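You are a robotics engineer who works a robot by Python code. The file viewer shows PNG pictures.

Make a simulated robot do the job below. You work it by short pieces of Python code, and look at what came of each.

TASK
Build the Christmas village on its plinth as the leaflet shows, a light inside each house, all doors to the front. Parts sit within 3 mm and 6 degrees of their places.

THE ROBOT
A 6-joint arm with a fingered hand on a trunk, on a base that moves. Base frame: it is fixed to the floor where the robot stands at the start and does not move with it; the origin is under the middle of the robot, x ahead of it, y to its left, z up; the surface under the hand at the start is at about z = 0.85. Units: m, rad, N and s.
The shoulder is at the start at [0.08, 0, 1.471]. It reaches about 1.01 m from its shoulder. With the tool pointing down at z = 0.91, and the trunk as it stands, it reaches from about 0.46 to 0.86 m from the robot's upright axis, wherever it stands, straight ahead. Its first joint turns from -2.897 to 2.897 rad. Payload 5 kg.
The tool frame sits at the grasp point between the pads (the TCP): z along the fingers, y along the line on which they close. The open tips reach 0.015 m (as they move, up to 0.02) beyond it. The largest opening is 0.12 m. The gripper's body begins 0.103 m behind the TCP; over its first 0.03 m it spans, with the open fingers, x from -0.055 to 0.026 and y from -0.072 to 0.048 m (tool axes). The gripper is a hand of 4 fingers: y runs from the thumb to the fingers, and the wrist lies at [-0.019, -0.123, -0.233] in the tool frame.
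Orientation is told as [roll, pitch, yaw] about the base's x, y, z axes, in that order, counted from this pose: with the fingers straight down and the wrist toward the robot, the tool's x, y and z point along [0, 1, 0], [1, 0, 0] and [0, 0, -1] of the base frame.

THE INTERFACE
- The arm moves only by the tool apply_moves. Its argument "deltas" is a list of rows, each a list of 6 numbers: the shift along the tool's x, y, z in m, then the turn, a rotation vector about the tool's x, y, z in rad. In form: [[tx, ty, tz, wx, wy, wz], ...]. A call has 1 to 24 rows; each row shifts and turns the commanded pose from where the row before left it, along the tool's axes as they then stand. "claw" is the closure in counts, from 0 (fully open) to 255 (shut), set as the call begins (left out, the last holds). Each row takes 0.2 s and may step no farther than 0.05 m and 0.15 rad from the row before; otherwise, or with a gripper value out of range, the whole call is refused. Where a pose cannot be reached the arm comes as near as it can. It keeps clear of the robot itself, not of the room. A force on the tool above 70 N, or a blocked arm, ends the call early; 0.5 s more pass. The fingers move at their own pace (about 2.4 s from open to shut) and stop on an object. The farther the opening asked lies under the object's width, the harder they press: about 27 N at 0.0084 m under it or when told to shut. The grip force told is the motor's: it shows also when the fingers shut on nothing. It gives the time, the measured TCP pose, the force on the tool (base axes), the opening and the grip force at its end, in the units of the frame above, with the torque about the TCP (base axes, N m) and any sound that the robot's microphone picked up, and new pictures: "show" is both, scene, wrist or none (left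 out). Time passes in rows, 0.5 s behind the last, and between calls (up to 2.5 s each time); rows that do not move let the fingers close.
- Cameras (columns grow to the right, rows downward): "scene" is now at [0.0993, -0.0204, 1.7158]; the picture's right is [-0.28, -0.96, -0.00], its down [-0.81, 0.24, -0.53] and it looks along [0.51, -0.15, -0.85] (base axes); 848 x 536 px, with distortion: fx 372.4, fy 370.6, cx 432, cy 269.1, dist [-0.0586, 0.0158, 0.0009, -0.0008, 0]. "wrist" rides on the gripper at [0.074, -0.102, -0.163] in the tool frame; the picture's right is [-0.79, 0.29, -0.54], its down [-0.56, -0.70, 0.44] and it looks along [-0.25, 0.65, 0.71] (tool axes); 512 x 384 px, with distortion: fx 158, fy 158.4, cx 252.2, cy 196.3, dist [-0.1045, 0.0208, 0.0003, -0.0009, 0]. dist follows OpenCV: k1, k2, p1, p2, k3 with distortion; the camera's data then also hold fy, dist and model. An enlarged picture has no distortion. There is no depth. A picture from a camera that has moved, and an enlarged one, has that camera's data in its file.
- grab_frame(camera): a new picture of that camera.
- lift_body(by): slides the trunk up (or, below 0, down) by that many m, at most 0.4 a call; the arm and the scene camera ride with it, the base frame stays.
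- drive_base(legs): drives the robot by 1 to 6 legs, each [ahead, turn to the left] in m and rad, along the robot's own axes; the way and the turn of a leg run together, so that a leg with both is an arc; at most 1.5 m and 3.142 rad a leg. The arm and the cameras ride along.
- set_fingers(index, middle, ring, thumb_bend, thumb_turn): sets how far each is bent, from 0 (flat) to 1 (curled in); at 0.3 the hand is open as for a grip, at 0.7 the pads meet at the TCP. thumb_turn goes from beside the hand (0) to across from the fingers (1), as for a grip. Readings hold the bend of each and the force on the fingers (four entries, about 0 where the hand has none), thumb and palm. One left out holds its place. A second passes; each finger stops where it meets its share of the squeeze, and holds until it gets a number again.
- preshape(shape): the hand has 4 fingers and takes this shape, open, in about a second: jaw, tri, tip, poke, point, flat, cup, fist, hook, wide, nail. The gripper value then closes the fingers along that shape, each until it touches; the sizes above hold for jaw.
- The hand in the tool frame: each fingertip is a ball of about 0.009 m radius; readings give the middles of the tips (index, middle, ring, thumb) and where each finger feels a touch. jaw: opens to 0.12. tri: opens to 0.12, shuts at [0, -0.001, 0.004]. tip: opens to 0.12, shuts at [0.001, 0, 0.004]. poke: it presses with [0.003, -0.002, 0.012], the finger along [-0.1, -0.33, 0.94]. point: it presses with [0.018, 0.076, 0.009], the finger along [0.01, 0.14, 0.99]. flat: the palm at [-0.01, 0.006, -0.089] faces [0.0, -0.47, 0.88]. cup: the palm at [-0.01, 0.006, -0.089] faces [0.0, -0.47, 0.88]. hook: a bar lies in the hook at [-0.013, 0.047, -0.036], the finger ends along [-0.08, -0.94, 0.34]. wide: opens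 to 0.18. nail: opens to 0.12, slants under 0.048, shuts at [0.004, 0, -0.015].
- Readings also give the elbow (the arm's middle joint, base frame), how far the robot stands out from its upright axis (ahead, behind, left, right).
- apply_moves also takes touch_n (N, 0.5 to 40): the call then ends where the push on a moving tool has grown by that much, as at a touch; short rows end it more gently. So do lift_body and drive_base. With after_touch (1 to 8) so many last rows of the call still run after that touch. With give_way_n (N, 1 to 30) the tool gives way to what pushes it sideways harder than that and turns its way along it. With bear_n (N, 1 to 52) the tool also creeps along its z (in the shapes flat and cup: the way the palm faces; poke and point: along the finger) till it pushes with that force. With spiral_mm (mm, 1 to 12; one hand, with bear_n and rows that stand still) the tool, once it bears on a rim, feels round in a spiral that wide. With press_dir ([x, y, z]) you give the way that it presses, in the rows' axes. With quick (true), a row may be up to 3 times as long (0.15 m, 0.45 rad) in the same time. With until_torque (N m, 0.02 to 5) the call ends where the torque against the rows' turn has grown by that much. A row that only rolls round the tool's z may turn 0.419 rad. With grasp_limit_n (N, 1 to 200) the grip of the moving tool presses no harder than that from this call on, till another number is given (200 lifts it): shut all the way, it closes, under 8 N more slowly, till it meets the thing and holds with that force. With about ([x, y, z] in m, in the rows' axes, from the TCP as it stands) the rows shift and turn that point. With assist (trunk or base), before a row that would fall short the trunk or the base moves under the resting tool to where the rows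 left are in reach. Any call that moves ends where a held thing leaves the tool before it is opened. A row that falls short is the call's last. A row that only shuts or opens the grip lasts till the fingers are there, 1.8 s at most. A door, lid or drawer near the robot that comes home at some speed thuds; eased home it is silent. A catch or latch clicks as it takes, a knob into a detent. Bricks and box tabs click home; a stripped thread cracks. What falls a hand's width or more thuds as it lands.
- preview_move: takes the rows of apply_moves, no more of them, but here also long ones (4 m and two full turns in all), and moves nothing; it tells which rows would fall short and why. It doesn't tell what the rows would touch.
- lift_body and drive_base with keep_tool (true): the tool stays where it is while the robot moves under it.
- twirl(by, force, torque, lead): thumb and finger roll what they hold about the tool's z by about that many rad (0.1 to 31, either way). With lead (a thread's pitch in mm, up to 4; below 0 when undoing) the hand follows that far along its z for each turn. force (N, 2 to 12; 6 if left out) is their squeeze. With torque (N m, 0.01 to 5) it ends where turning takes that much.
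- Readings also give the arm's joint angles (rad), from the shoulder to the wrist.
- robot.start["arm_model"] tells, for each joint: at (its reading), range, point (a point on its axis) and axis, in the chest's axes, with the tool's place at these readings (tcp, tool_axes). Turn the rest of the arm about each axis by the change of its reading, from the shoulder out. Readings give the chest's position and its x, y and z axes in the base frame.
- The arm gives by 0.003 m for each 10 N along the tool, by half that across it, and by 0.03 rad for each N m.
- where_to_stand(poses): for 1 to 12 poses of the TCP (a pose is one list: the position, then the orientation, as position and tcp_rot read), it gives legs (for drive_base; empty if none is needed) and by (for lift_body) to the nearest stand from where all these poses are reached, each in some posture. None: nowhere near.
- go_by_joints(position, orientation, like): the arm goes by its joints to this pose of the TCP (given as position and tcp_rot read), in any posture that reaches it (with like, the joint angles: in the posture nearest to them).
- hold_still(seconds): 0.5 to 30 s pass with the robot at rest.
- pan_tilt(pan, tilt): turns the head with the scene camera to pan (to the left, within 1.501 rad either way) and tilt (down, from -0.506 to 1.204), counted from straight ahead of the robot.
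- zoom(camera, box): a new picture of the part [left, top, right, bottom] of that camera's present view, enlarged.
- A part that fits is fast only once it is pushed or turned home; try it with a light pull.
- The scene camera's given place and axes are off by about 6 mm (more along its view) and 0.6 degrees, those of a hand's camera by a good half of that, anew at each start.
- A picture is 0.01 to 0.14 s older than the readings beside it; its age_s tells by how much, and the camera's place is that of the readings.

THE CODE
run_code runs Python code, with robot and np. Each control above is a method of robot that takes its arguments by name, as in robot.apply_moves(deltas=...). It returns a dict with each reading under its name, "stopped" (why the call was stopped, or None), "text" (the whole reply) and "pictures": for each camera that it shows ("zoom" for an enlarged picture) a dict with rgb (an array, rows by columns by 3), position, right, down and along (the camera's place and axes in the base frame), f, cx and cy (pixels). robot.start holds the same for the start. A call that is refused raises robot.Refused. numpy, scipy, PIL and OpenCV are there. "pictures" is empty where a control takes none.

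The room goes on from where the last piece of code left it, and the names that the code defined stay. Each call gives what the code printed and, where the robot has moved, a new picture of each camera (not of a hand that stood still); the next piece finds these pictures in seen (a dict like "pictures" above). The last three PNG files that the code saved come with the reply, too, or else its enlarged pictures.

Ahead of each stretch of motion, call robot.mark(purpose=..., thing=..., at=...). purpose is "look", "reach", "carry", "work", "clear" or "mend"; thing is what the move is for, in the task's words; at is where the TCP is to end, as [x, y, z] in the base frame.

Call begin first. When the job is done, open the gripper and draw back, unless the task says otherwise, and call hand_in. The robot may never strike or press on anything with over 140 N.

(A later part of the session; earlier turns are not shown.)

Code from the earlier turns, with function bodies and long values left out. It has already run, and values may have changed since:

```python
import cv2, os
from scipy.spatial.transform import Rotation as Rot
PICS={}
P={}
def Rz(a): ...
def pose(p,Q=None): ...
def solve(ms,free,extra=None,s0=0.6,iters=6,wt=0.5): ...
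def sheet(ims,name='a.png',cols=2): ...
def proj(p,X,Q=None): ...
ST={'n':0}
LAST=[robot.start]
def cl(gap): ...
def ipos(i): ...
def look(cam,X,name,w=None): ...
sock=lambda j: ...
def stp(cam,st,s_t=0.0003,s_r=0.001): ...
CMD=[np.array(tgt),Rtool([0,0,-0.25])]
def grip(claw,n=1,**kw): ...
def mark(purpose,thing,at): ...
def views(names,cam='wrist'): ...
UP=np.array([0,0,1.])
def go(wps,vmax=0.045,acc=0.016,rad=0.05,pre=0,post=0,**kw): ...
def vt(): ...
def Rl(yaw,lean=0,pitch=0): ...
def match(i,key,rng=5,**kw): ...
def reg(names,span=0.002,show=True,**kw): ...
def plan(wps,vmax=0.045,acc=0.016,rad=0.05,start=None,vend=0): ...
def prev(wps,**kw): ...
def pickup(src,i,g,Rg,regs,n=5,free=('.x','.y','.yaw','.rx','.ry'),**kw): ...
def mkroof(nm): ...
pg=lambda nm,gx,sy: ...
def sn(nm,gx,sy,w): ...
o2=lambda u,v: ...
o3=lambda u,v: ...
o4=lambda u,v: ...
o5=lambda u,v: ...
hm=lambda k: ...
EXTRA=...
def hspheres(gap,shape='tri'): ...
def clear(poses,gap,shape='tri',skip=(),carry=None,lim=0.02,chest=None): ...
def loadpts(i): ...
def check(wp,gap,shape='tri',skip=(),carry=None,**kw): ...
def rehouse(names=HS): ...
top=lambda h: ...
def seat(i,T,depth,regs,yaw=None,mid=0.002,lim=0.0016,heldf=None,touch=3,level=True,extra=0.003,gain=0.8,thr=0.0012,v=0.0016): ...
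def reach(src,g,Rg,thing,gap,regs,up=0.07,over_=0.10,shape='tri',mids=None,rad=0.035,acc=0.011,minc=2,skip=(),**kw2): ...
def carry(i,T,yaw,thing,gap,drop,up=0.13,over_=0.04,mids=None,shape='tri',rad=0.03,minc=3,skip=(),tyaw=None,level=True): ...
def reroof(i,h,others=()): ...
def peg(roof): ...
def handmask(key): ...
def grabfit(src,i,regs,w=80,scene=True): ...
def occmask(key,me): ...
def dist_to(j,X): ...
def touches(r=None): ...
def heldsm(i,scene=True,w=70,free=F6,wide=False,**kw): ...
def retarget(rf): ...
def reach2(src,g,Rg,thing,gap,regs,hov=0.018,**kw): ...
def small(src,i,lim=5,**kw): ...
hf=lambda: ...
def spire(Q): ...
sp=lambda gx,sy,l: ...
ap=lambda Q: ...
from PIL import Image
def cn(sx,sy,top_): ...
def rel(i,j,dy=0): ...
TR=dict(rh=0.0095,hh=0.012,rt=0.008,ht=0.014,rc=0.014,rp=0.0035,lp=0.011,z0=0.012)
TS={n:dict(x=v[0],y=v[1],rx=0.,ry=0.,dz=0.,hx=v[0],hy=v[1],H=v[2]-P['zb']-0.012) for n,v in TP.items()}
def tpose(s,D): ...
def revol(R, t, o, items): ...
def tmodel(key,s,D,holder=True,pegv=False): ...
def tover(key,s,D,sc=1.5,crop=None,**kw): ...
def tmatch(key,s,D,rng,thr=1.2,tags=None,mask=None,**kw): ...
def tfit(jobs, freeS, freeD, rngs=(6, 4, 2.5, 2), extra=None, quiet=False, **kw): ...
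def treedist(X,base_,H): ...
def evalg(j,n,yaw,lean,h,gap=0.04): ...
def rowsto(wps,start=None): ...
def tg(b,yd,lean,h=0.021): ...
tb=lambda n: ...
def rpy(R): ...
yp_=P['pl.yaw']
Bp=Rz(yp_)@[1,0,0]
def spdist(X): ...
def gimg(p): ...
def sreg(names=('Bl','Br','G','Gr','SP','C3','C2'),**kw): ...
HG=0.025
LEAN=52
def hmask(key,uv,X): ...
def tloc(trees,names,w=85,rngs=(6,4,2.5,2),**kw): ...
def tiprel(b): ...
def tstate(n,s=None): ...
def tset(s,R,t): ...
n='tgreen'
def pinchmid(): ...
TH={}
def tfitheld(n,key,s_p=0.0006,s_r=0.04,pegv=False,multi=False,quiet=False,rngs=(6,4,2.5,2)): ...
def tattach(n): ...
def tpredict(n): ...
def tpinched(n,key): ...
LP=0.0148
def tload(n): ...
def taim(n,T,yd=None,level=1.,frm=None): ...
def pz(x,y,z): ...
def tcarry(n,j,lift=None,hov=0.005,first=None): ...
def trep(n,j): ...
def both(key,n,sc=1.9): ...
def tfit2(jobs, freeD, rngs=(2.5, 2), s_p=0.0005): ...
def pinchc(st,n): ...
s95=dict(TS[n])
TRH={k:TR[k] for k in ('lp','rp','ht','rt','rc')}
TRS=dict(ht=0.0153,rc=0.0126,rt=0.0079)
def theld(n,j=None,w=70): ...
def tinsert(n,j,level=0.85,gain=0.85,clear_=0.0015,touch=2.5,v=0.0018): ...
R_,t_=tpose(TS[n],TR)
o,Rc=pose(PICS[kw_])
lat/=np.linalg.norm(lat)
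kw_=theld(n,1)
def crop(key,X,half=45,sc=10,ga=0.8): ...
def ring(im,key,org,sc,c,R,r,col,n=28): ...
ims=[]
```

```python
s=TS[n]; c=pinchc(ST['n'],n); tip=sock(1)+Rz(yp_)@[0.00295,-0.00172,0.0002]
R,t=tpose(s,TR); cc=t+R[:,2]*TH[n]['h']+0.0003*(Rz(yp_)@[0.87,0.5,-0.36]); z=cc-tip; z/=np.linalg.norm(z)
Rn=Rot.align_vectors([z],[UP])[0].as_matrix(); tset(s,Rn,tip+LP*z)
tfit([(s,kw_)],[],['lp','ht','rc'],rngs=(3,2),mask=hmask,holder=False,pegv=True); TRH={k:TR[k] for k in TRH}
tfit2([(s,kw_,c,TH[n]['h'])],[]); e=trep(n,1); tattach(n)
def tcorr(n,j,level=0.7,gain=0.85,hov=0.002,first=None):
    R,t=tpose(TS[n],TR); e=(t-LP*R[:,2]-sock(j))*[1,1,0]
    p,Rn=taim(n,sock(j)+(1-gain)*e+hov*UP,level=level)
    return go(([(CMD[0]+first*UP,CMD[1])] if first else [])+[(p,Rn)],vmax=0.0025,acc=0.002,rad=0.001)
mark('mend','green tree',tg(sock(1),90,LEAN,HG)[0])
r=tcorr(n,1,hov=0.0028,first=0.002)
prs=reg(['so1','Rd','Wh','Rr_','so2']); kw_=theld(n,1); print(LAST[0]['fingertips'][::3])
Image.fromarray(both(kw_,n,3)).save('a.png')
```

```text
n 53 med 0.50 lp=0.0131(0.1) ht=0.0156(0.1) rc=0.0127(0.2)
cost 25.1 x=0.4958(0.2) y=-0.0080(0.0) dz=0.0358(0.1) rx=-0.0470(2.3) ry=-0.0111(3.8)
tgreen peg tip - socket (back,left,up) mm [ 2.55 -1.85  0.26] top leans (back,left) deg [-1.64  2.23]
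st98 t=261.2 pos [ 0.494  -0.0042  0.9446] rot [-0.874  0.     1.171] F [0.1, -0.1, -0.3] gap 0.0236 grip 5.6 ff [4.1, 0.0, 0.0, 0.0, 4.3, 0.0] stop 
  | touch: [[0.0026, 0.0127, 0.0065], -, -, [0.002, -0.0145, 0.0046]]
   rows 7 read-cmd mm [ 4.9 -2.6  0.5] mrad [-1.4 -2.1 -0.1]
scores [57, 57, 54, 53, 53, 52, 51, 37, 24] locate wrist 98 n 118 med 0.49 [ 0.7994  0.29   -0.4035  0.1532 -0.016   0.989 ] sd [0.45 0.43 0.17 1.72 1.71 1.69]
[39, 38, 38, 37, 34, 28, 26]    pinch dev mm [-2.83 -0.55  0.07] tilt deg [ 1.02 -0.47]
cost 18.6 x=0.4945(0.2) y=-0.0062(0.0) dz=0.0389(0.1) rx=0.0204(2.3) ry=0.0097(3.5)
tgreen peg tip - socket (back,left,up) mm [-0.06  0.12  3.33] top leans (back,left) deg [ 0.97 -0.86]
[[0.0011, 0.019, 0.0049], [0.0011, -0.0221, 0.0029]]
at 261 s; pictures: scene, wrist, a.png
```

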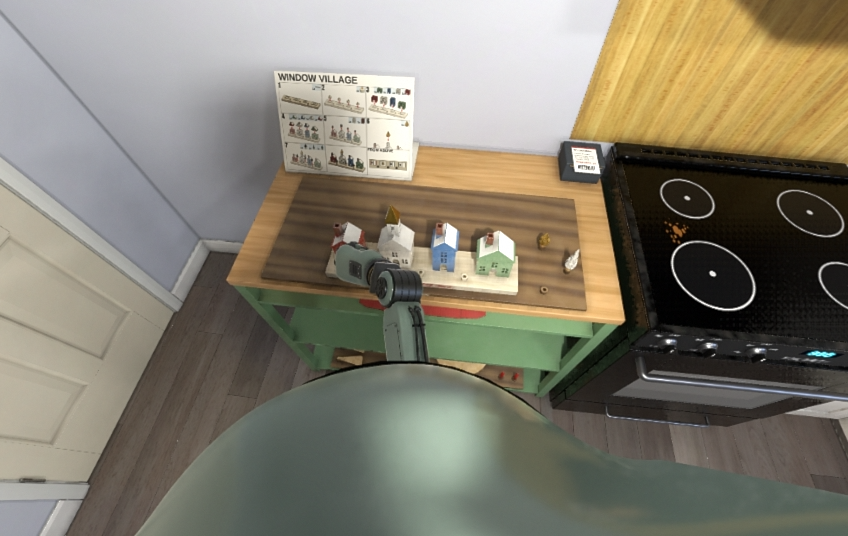

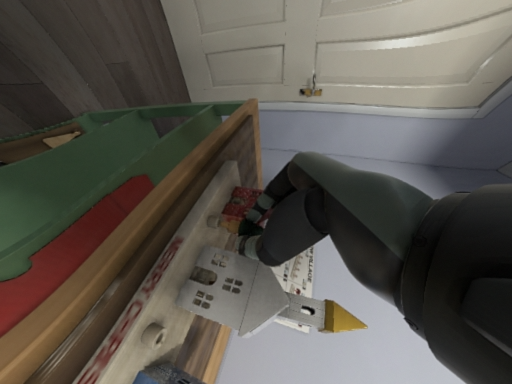

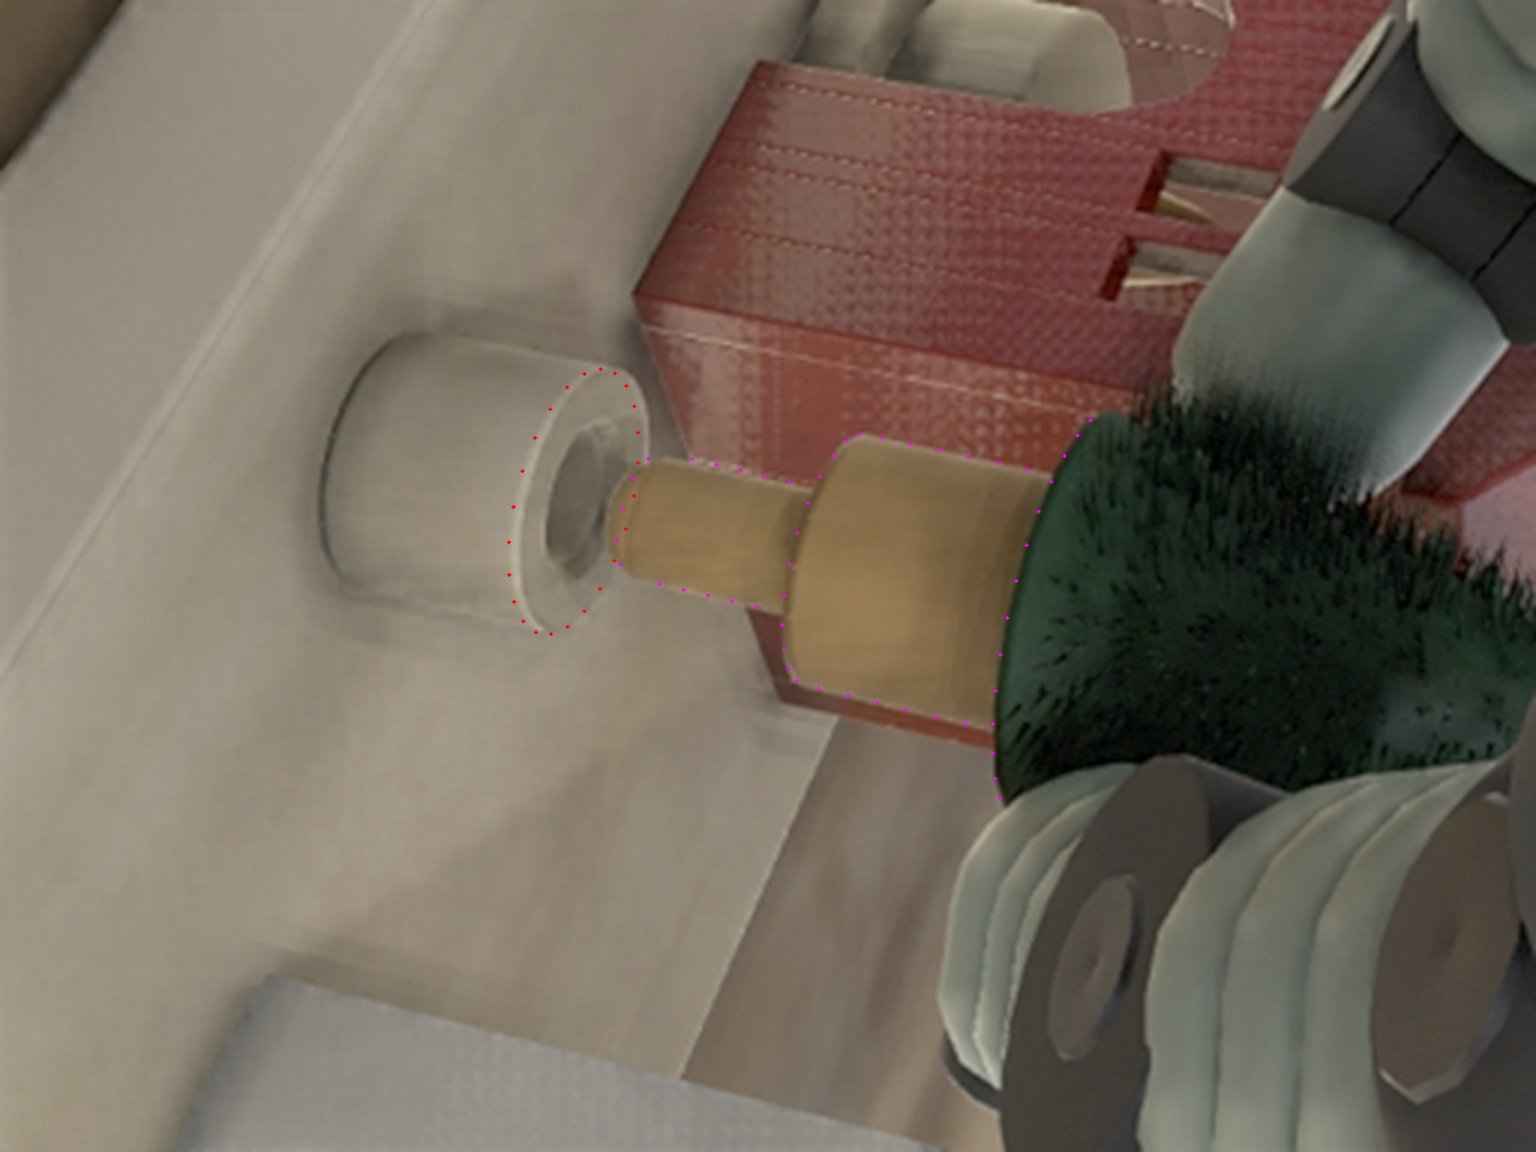

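```python
def tdown(n,j,h0,touch=3.0,v=0.0018,d=np.zeros(3)):
    return go([(CMD[0]+d-0.0012*UP,CMD[1]),(CMD[0]+d-(h0+LP+0.0025)*UP,CMD[1])],vmax=v,acc=0.002,rad=0.0005,touch_n=touch)
mark('work','green tree',tg(sock(1),90,LEAN,HG)[0])
r=tdown(n,1,0.0033)
prs=reg(['so1','Rd','Wh','Rr_','so2']); tpredict(n); trep(n,1); print(LAST[0]['fingertips'][::3])
kw_=look('wrist',sock(1)+0.006*UP,n,w=70)
Image.fromarray(both(kw_,n,3)).save('a.png')
```

```text
st99 t=264.2 pos [ 0.4926 -0.0031  0.9278] rot [-0.874  0.     1.171] F [0.4, 0.4, 1.3] gap 0.0231 grip 6.3 ff [4.6, 0.1, 0.1, 0.0, 4.9, 0.0] stop stopped in row 13: the force on the tool changed by as much as was asked
  | touch: [[0.0032, 0.0129, 0.0057], -, -, [0.0017, -0.015, 0.0036]]
   rows 13 read-cmd mm [ 3.5 -1.5  0. ] mrad [-1.4 -2.1 -0.1]
scores [35, 27, 26, 24, 23, 23, 22, 20, 19] locate wrist 99 n 73 med 0.35 [0.3718 0.0322 0.1042 0.8439 1.2663 1.3373] sd [0.47 0.5  0.19 2.02 1.84 1.8 ]
tgreen peg tip - socket (back,left,up) mm [ -1.28   0.74 -13.45] top leans (back,left) deg [ 0.92 -0.82]
[[0.0011, 0.019, 0.0049], [0.0011, -0.0219, 0.0028]]
at 264 s; pictures: scene, wrist, a.png
```

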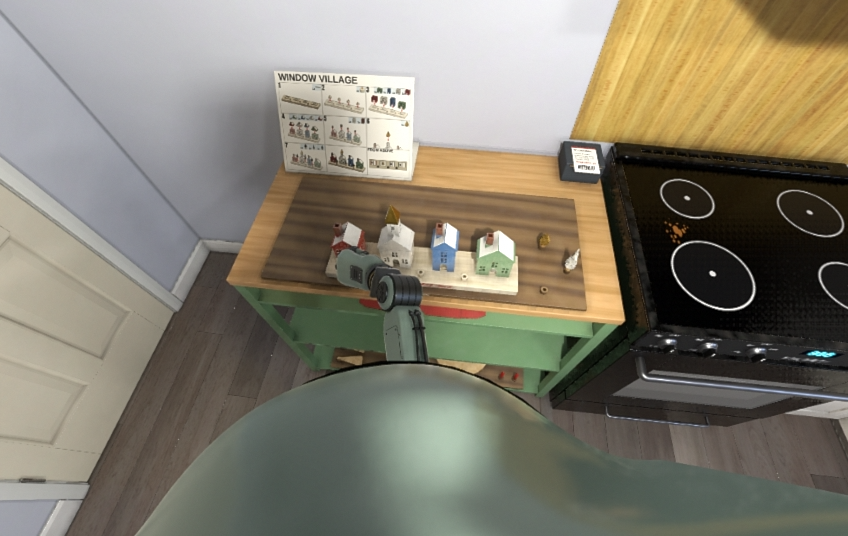

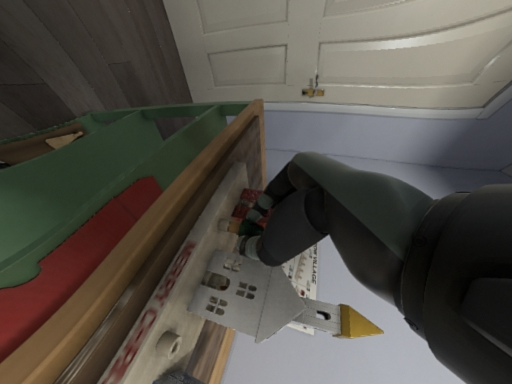

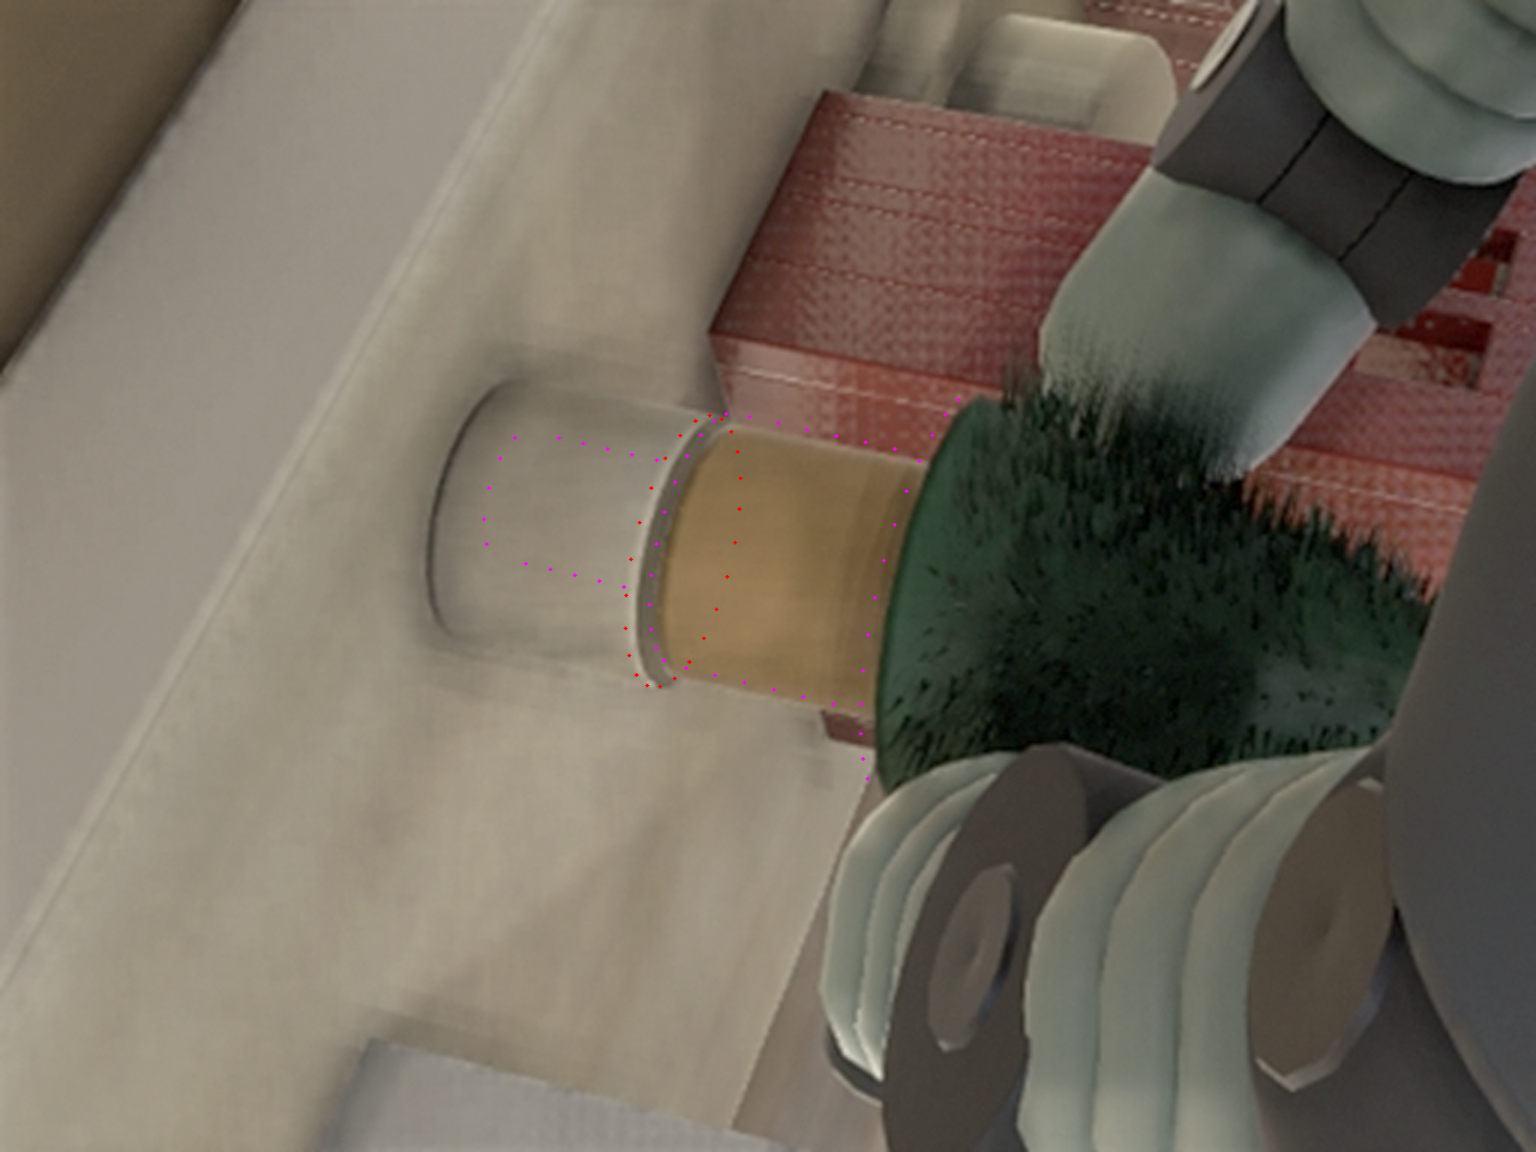

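```python
TR.update(TRS); s=dict(TS[n]); tset(s,np.eye(3),sock(1)+0.0021*UP)
def tstand(s,keys,c,free=('x','y','dz','rx','ry'),**kw):
    def ex():
        R,t=tpose(s,TR); e=t-R[:,2]*0.006-c; return np.r_[e[:2]/0.0001,s['rx']/0.05,s['ry']/0.05]*0.2
    tfit([(s,k) for k in keys],list(free),[],extra=ex,mask=hmask,holder=False,**kw)
tstand(s,[kw_],sock(1),rngs=(4,2.5,2))
R,t=tpose(s,TR); print('trunk bottom over socket top mm',(t[2]-sock(1)[2])*1000,'over plinth top',(t[2]-(P['pl.z']-0.0053))*1000,'in holder over board',TR['z0']*1000)
ims=[]
for key in ('s89_so3',):
    im,org=crop(key,sock(3),75,6.4)
    for z,col in ((0,(255,0,0)),(-0.0134,(0,255,255)),(-0.0154,(255,0,255))): ring(im,key,org,6.4,sock(3)+z*UP,np.eye(3),0.0044,col)
    ims.append(im)
im,org=crop(kw_,sock(1),75,6.4); ring(im,kw_,org,6.4,t,R,0.0079,(255,0,255),40); ring(im,kw_,org,6.4,sock(1),np.eye(3),0.0085,(255,0,0),40); ring(im,kw_,org,6.4,sock(1)-0.0134*UP,np.eye(3),0.0085,(255,0,0),40)
sheet(ims+[im],'a.png',2)
kl=look('scene',np.array([0.845,-0.02,0.895]),'leaf',w=60); print(kl)
Image.fromarray(cv2.resize(PICS[kl]['rgb'],None,fx=2,fy=2,interpolation=cv2.INTER_CUBIC)).save('b.png')
```

```text
n 37 med 0.22 x=0.4945(0.3) y=-0.0056(0.1) dz=0.0228(0.2) rx=-0.0021(4.3) ry=0.0157(7.2)
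trunk bottom over socket top mm 2.0626070060636437 over plinth top 15.490930631288812 in holder over board 14.807739338475715
s99_leaf
at 264 s; pictures: a.png, b.png
```

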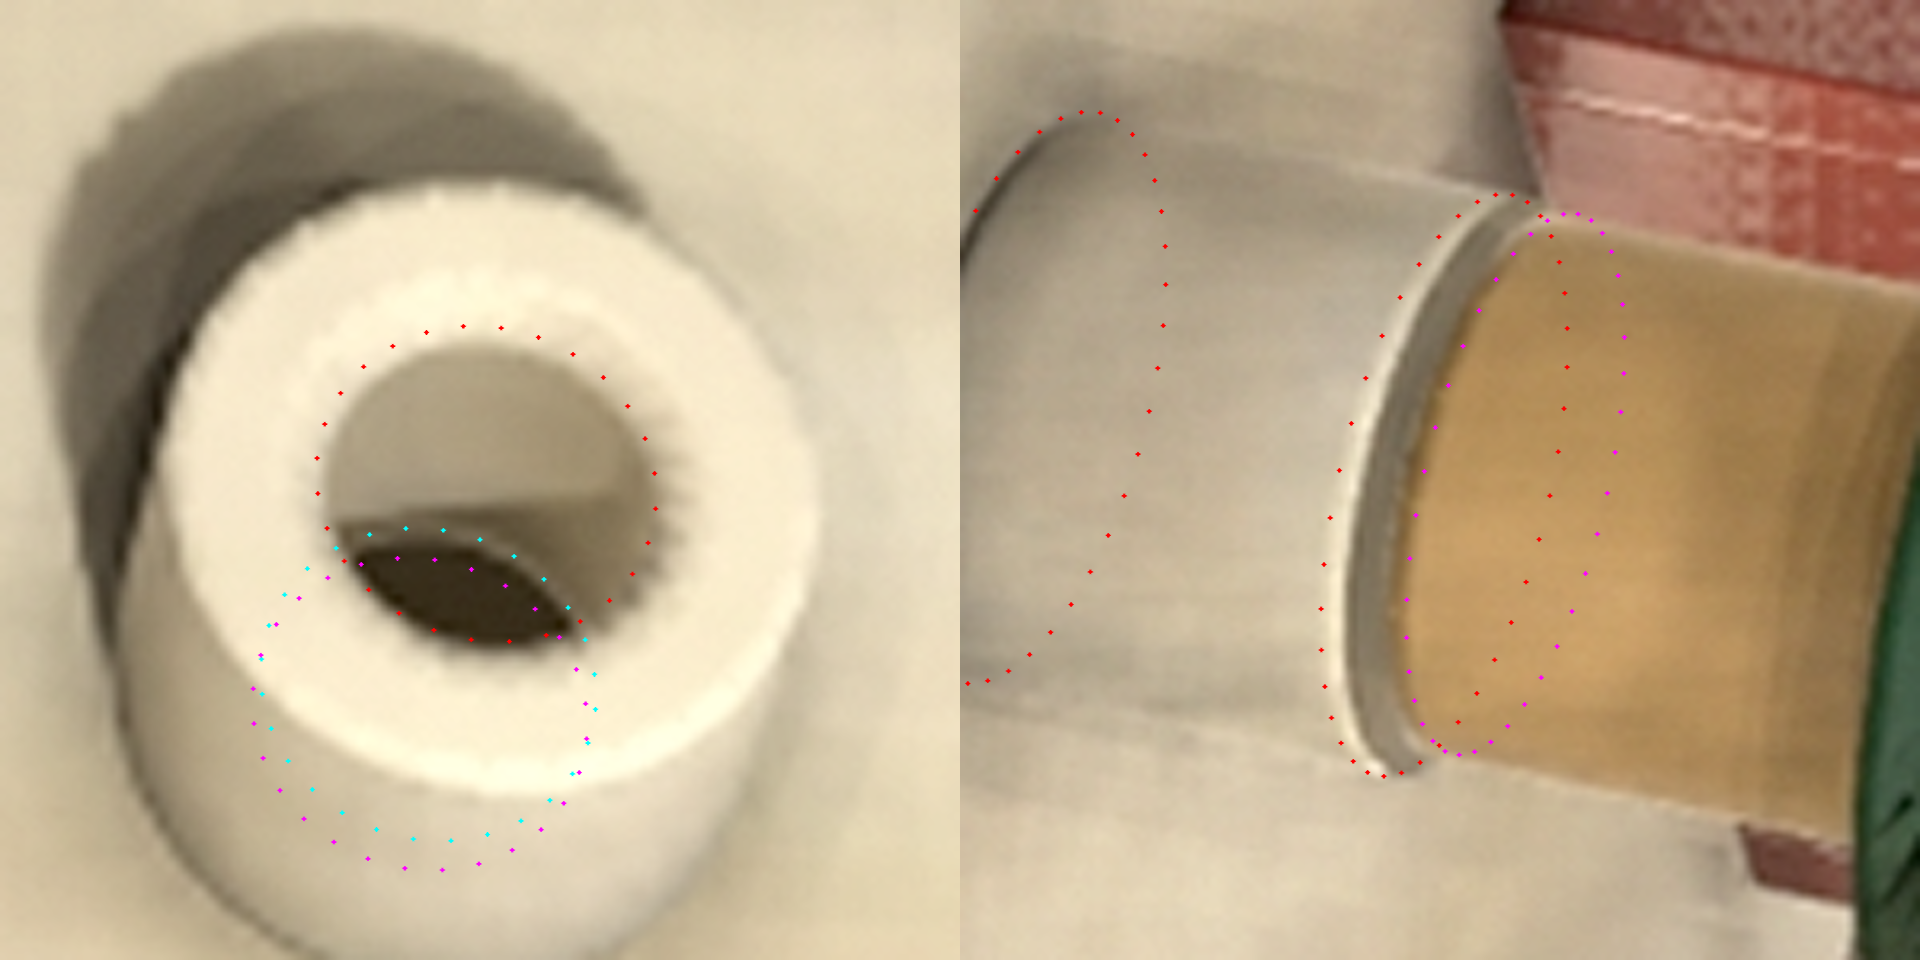

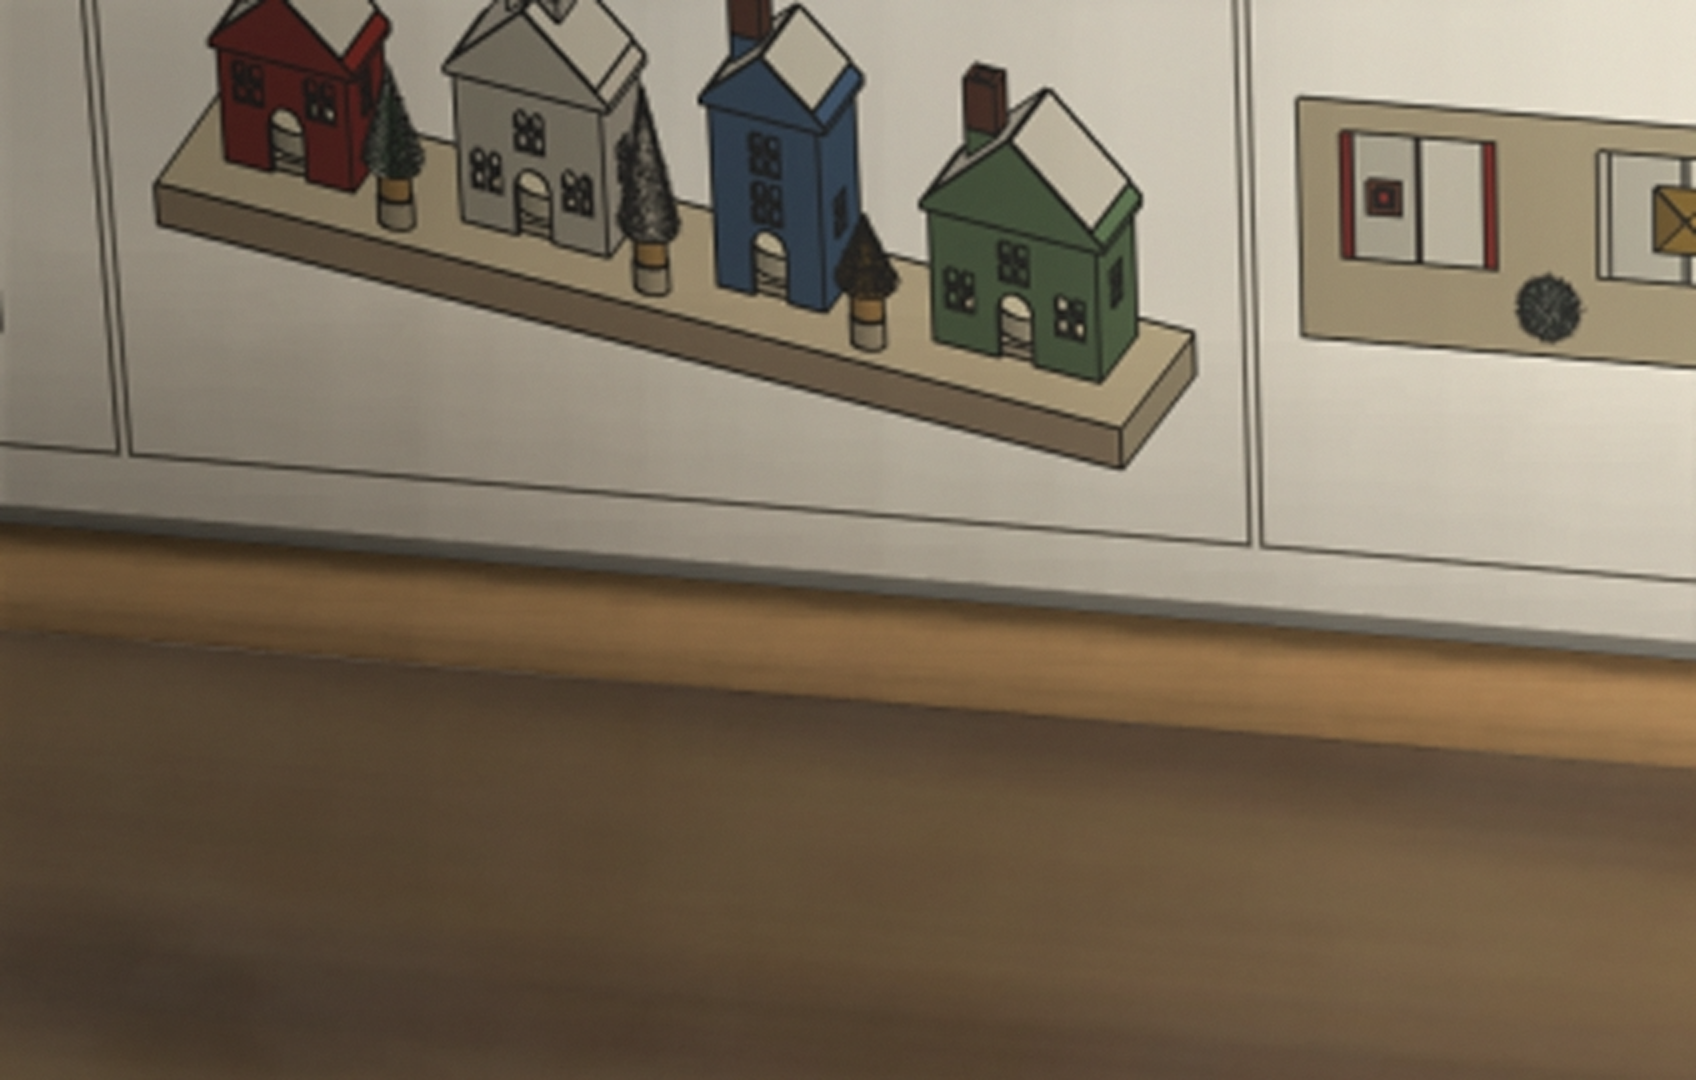

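```python
def placed(n,j): EXTRA[n+'_p']=(sock(j)[:2],0.016,sock(j)[2]+0.002+TS[n]['H']); TS[n+'_p']=dict(TS[n]); tset(TS[n+'_p'],np.eye(3),sock(j)+0.0018*UP)
def conecheck(ps,b,H,gap):
    nm,C,r_=hspheres(gap,'tip'); best=(1,)
    for i,(p,R) in enumerate(ps):
        d=treedist(C@R.T+p,b,H)-r_-0.002
        if d.min()<best[0]: best=(d.min(),nm[d.argmin()],i)
    return round(best[0]*1000,1),best[1],best[2]
def treach(n,yd,prevn,j,minc=4):
    g,Rg=tg(tb(n),yd,LEAN,HG); off=vt()[0]-CMD[0]; R0_=CMD[1]
    a=CMD[0]-0.045*Bp+0.022*UP; gp=(g-ipos('pl'))@Rz(yp_)
    wp=[(a,R0_),(pz(-0.10,-0.47,0.965)-off,Rl(yp_+np.radians((90+yd)/2),LEAN)),(g-0.06*Rg[:,2]-off,Rg),(g-0.022*Rg[:,2]-off,Rg)]; kw=dict(vmax=0.046,acc=0.009,rad=0.022)
    rows,ps=plan(wp,start=tuple(CMD),**kw); ps=[(p+off,R) for p,R in [tuple(CMD)]+ps]
    ok=prev(wp,**kw); c=clear(ps,0.042,'tip',(n,prevn+'_p'),lim=0.025)
    print('placed tree',conecheck(ps,sock(j)+0.002*UP,TS[prevn]['H'],0.042),'next tree',conecheck(ps+[(g,Rg)],tb(n),TS[n]['H'],0.042)); clear([(g,Rg)]*2,0.042,'tip',(n,),lim=0.04)
    assert ok and all(v[0]>=minc for v in c.values())
    return g,Rg,wp,kw
placed('tgreen',1); n='twhite'
g,Rg,wp,kw=treach(n,75,'tgreen',1)
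mark('reach','white tree',g)
r=go(wp,pre=2,claw=cl(0.043),**kw)
TR.update(TRS); ks=tloc(['twhite','tgold'],['G','Bl','so3'])
p,R=vt(); d=g-p; print('d tool',d@Rg*1000, 'rot',Rot.from_matrix(Rg@R.T).as_rotvec()*1000)
k1=look('scene',sock(1)+0.03*UP,'t1',w=70)
sheet([tover(ks[0],TS[n],TR,sc=1.9),tover(k1,TS['tgreen_p'],TR,sc=1.15,holder=False)],'a.png',2)
```

```text
19 every row is in reach
clearance {'Rr_': (16, 'fing', 0), 'Wh': (7, 'thumb', 0), 'Rd': (6, 'fing', 0)}
placed tree (np.float64(4.2), 'thumb', 0) next tree (np.float64(5.4), 'thumb', 20)
clearance {}
st100 t=269.8 pos [ 0.3403 -0.4949  0.9171] rot [-0.909  0.002  0.909] F [-0.5, 0.1, 0.6] gap 0.0424 grip 0.1 ff [0.1, 0.0, 0.1, 0.0, 0.0, 0.0] stop 
   rows 21 read-cmd mm [ 4.4 -1.  -1.5] mrad [-2.5  0.1  0.1]
tloc n 98 132 med 0.56 0.51 [0.86 0.07 0.77 3.67 1.01 1.75] sd [0.32 0.3  0.26 1.02 1.15 0.44]
d tool [-0.2261 -0.6369 19.9831] rot [-0.4263 -0.6016 -2.8853]
at 270 s; pictures: scene, wrist, a.png
```

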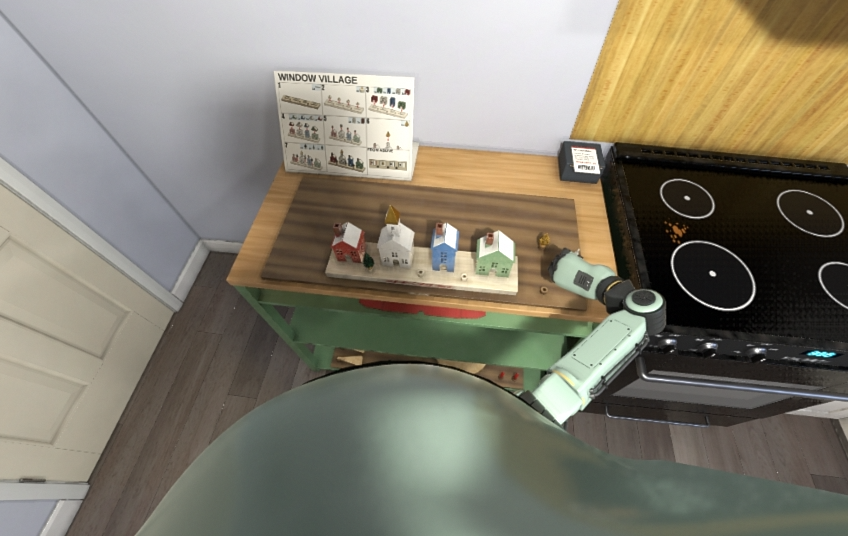

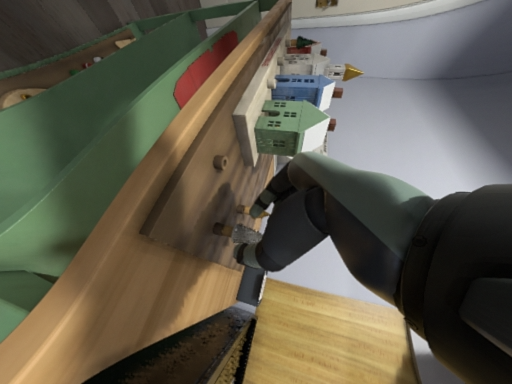

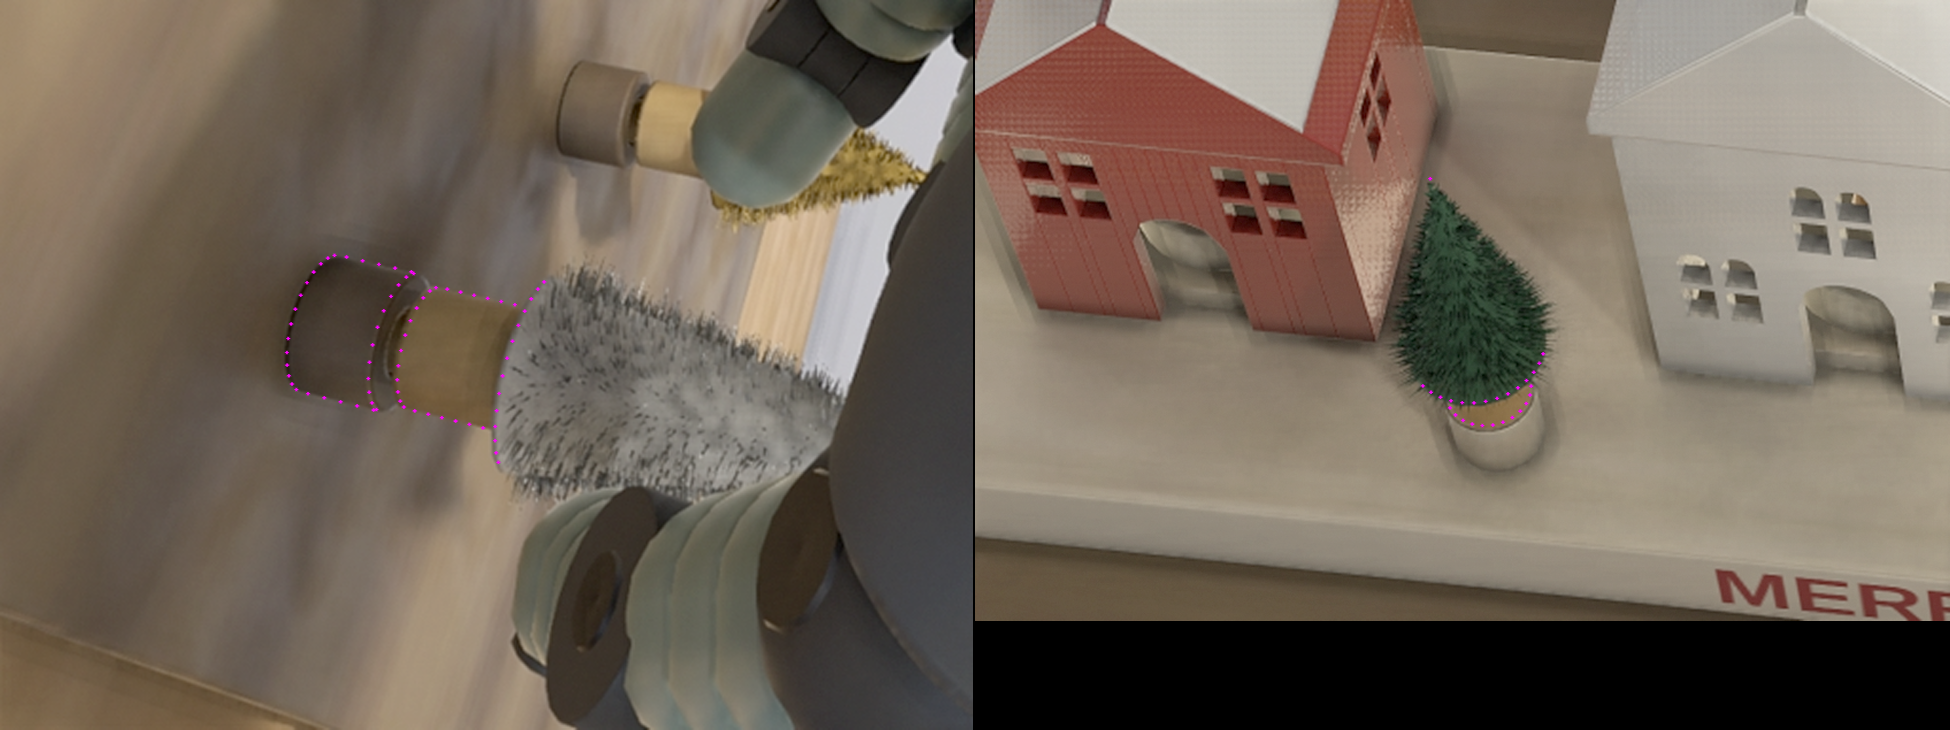

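```python
def tgrab(n,g,Rg,others,names):
    g=g+0.0013*Rg[:,1]; p,R=vt(); d0=g-p-0.022*Rg[:,2]; Rn=Rg@R.T@CMD[1]; assert np.linalg.norm(d0)<0.007
    go([(CMD[0]+0.85*d0+0.009*Rg[:,2],Rn),(CMD[0]+0.022*Rg[:,2]+0.85*d0,Rn)],vmax=0.006,acc=0.003,rad=0.003)
    TR.update(TRS); ks=tloc([n]+others,names); t=tiprel(tb(n)); print('tips (ahead,left,up)',t); m=t.mean(0)
    if abs(m[0])>2.2 or abs(m[1])>2.2 or abs(m[2]-25)>3: print('not centred'); return ks[0]
    r=grip(255,grasp_limit_n=6); assert r['grip_force']>2 and r['finger_gap']>0.01
    keep=dict(TS[n]); 
    # register on the holder, the other trees and the village
    st=ST['n']; prs=views(names); tk=[(TS[m_],look('wrist',tb(m_)+0.008*UP,m_,w=70 if m_==n else 85),['hb','ht','hs'] if m_==n else None) for m_ in [n]+others]; kk=stp('wrist',st,0.0015,0.003)
    for rng in (6,4,2.5,2):
        ms=[m for m in (match(i,k,rng) for i,k in prs) if m]; M=[(k,tmodel(k,s,TR)[0],tmatch(k,s,TR,rng,mask=hmask,tags=tg_)) for s,k,tg_ in tk if k]
        ex=lambda Q:np.concatenate([(lambda r:r/np.sqrt(1+(r/max(1,rng/3))**2))(((proj(PICS[k],X,Q)-m[1])*m[2]).sum(1)[m[0]]) for k,X,m in M]).tolist()
        sd,med=solve(ms,kk,ex,s0=max(.6,rng/6))
    print('loc',np.round(np.array([P[k] for k in kk])*1000,2),med)
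    tpinched(n,tk[0][1]); EXTRA[n]=(EXTRA[n][0],0.0095,P['zb']+0.0125); return tk[0][1]
kw_=tgrab(n,g,Rg,['tgold'],['G','Bl','so3'])
Image.fromarray(tover(kw_,TS[n],TR,sc=3)).save('a.png')
```

```text
st101 t=271.2 pos [ 0.3522 -0.5061  0.9093] rot [-0.909  0.002  0.909] F [-0.4, -0.7, -0.1] gap 0.0424 grip 0.0 ff [0.0, 0.1, 0.0, 0.0, 0.0, 0.1] stop 
   rows 6 read-cmd mm [ 3.2 -2.7  3. ] mrad [-2.   0.7  3. ]
tloc n 96 84 med 0.59 0.52 [-0.78  1.23  1.18  1.76  3.21  4.78] sd [0.35 0.3  0.29 1.11 1.4  0.5 ]
tips (ahead,left,up) [[  0.2  31.5  25.3]
 [ -1.7 -31.6  25.7]]
st102 t=272.7 pos [ 0.352  -0.5061  0.9089] rot [-0.909  0.002  0.909] F [0.4, -0.1, 0.0] gap 0.0242 grip 6.4 ff [5.4, 0.1, 0.0, 0.1, 5.0, 0.0] stop 
  | mean force: [0.25, 0.16, 0.16] | touch: [[0.003, 0.0116, 0.0063], -, -, [0.0004, -0.017, 0.0039]]
   tips [[0.001, 0.0174, 0.0047], [-0.0108, -0.004, -0.061], [-0.0329, -0.0085, -0.0711], [0.001, -0.0249, 0.0028]]
loc [0.7  1.27 1.12 1.8  0.78 1.86] 0.6734239915934411
n 34 med 0.68 x=0.3562(0.4) y=-0.5097(0.1) dz=-0.0015(0.2) rx=-0.0081(7.3) ry=0.0617(11.8)
h 0.026 axis-pinchmid tool mm [-1.14  3.55  3.89]
at 273 s; pictures: scene, wrist, a.png
```

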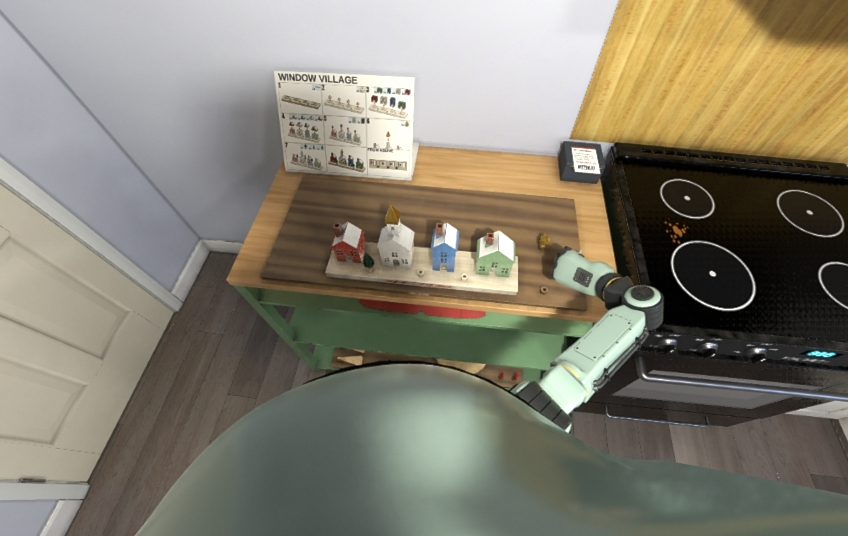

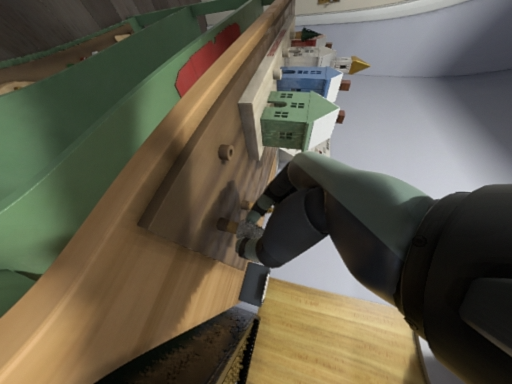

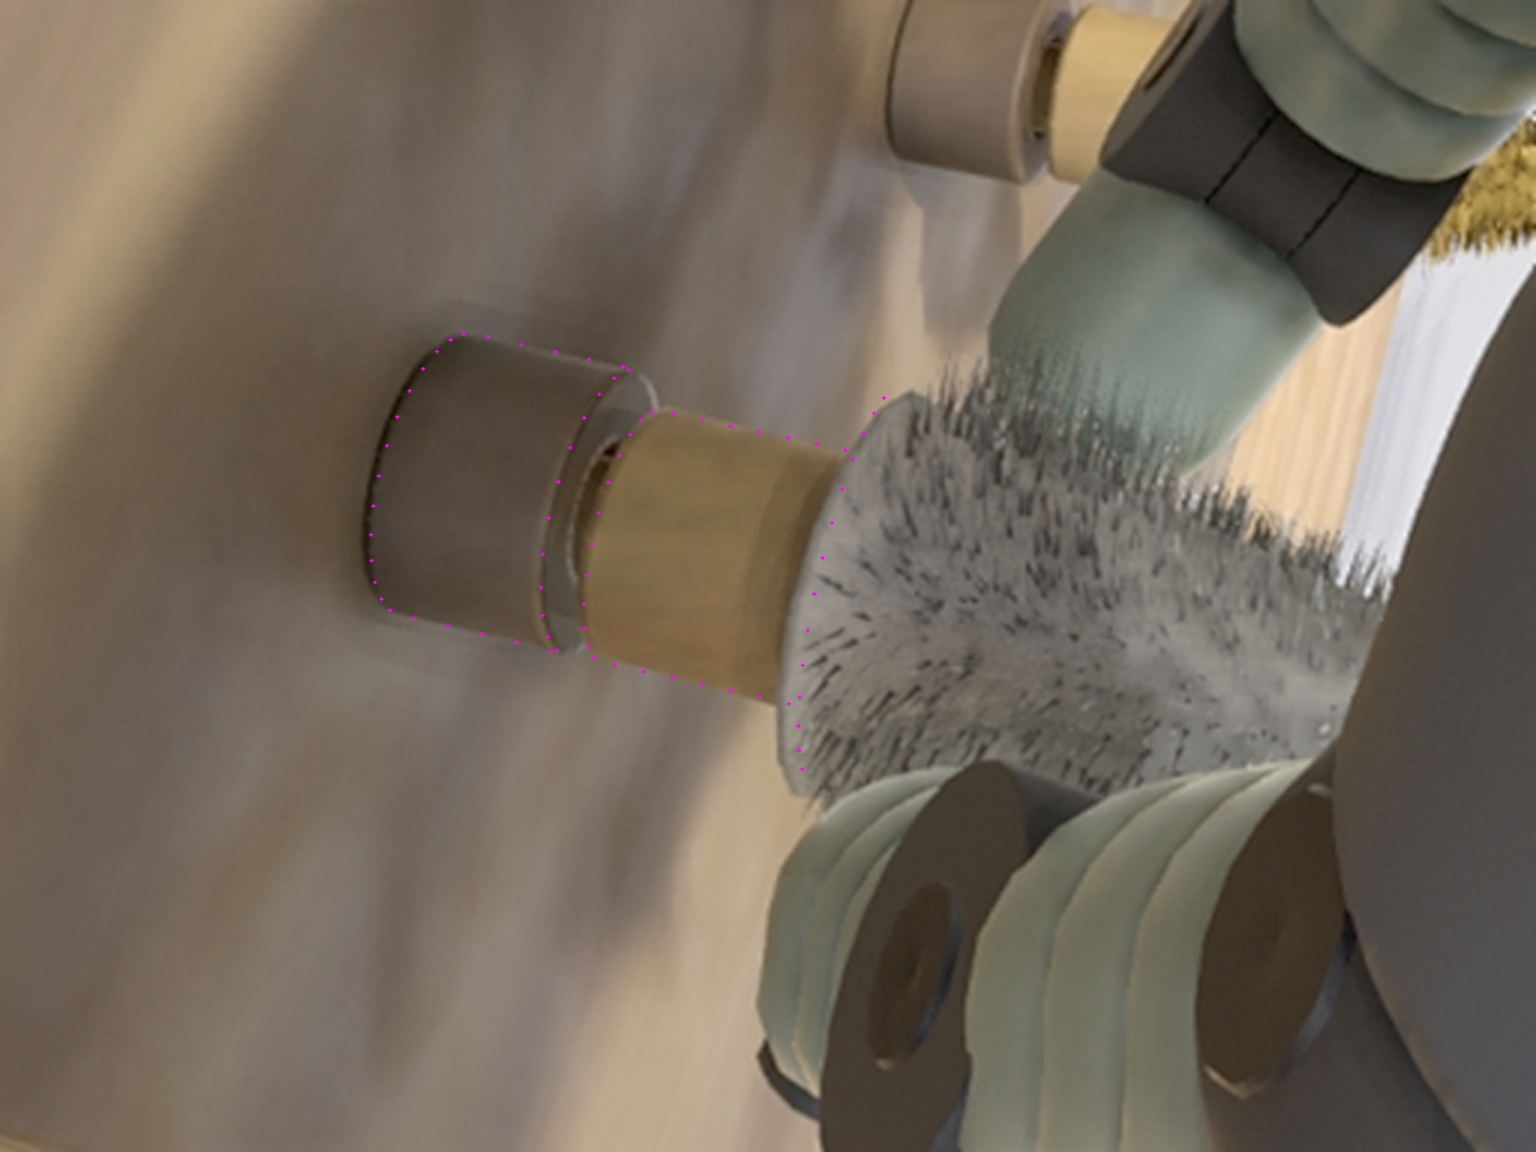

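```python
def tpinched(n,key):
    s=TS[n]; b=np.array([s['hx'],s['hy'],P['zb']+TR['z0']]); m=pinchmid(); _,Rt=vt(); h=m[2]-b[2]; c=m+Rt@np.array([0,0.0003,-0.0003])
    def ex():
        R,t=tpose(s,TR); e=t-R[:,2]*0.006-b; e2=t+R[:,2]*h-c; return np.r_[e[:2]/0.001,s['dz']/0.001,e2[:2]/0.001]*0.6
    res=[]
    for a in (-.06,-.03,0,.03,.06):
        for b_ in (-.06,-.03,0,.03,.06):
            R=Rot.from_rotvec([a,b_,0]).as_matrix(); tset(s,R,b-0.006*UP+0.006*R[:,2])
            res.append((tfit([(s,key)],['x','y','dz','rx','ry'],[],rngs=(4,2.5),extra=ex,mask=hmask,holder=False,quiet=True)-0.5*(ex()**2).sum(),dict(s)))
    res.sort(key=lambda a:-a[0]); s.update(res[0][1]); print([int(a[0]) for a in res[:8]])
    tfit([(s,key)],['x','y','dz','rx','ry'],[],rngs=(2,),extra=ex,mask=hmask,holder=False)
    R,t=tpose(s,TR); TH[n]=dict(h=h,off=Rt.T@(t+R[:,2]*h-m)); tattach(n); print('h',round(h,4),'axis-pinchmid tool mm',np.round(TH[n]['off']*1000,2),'foot off',np.round((t-R[:,2]*0.006-b)*1000,2))
tpinched(n,kw_)
Image.fromarray(tover(kw_,TS[n],TR,sc=3)).save('a.png')
```

```text
[21, 21, 20, 20, 18, 18, 12, 12]
n 37 med 0.19 x=0.3551(0.8) y=-0.5090(0.1) dz=-0.0007(0.4) rx=0.0363(4.4) ry=-0.0290(9.5)
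h 0.026 axis-pinchmid tool mm [-0.26  1.02  1.52] foot off [-0.6  -0.29 -6.7 ]
at 273 s; pictures: a.png
```

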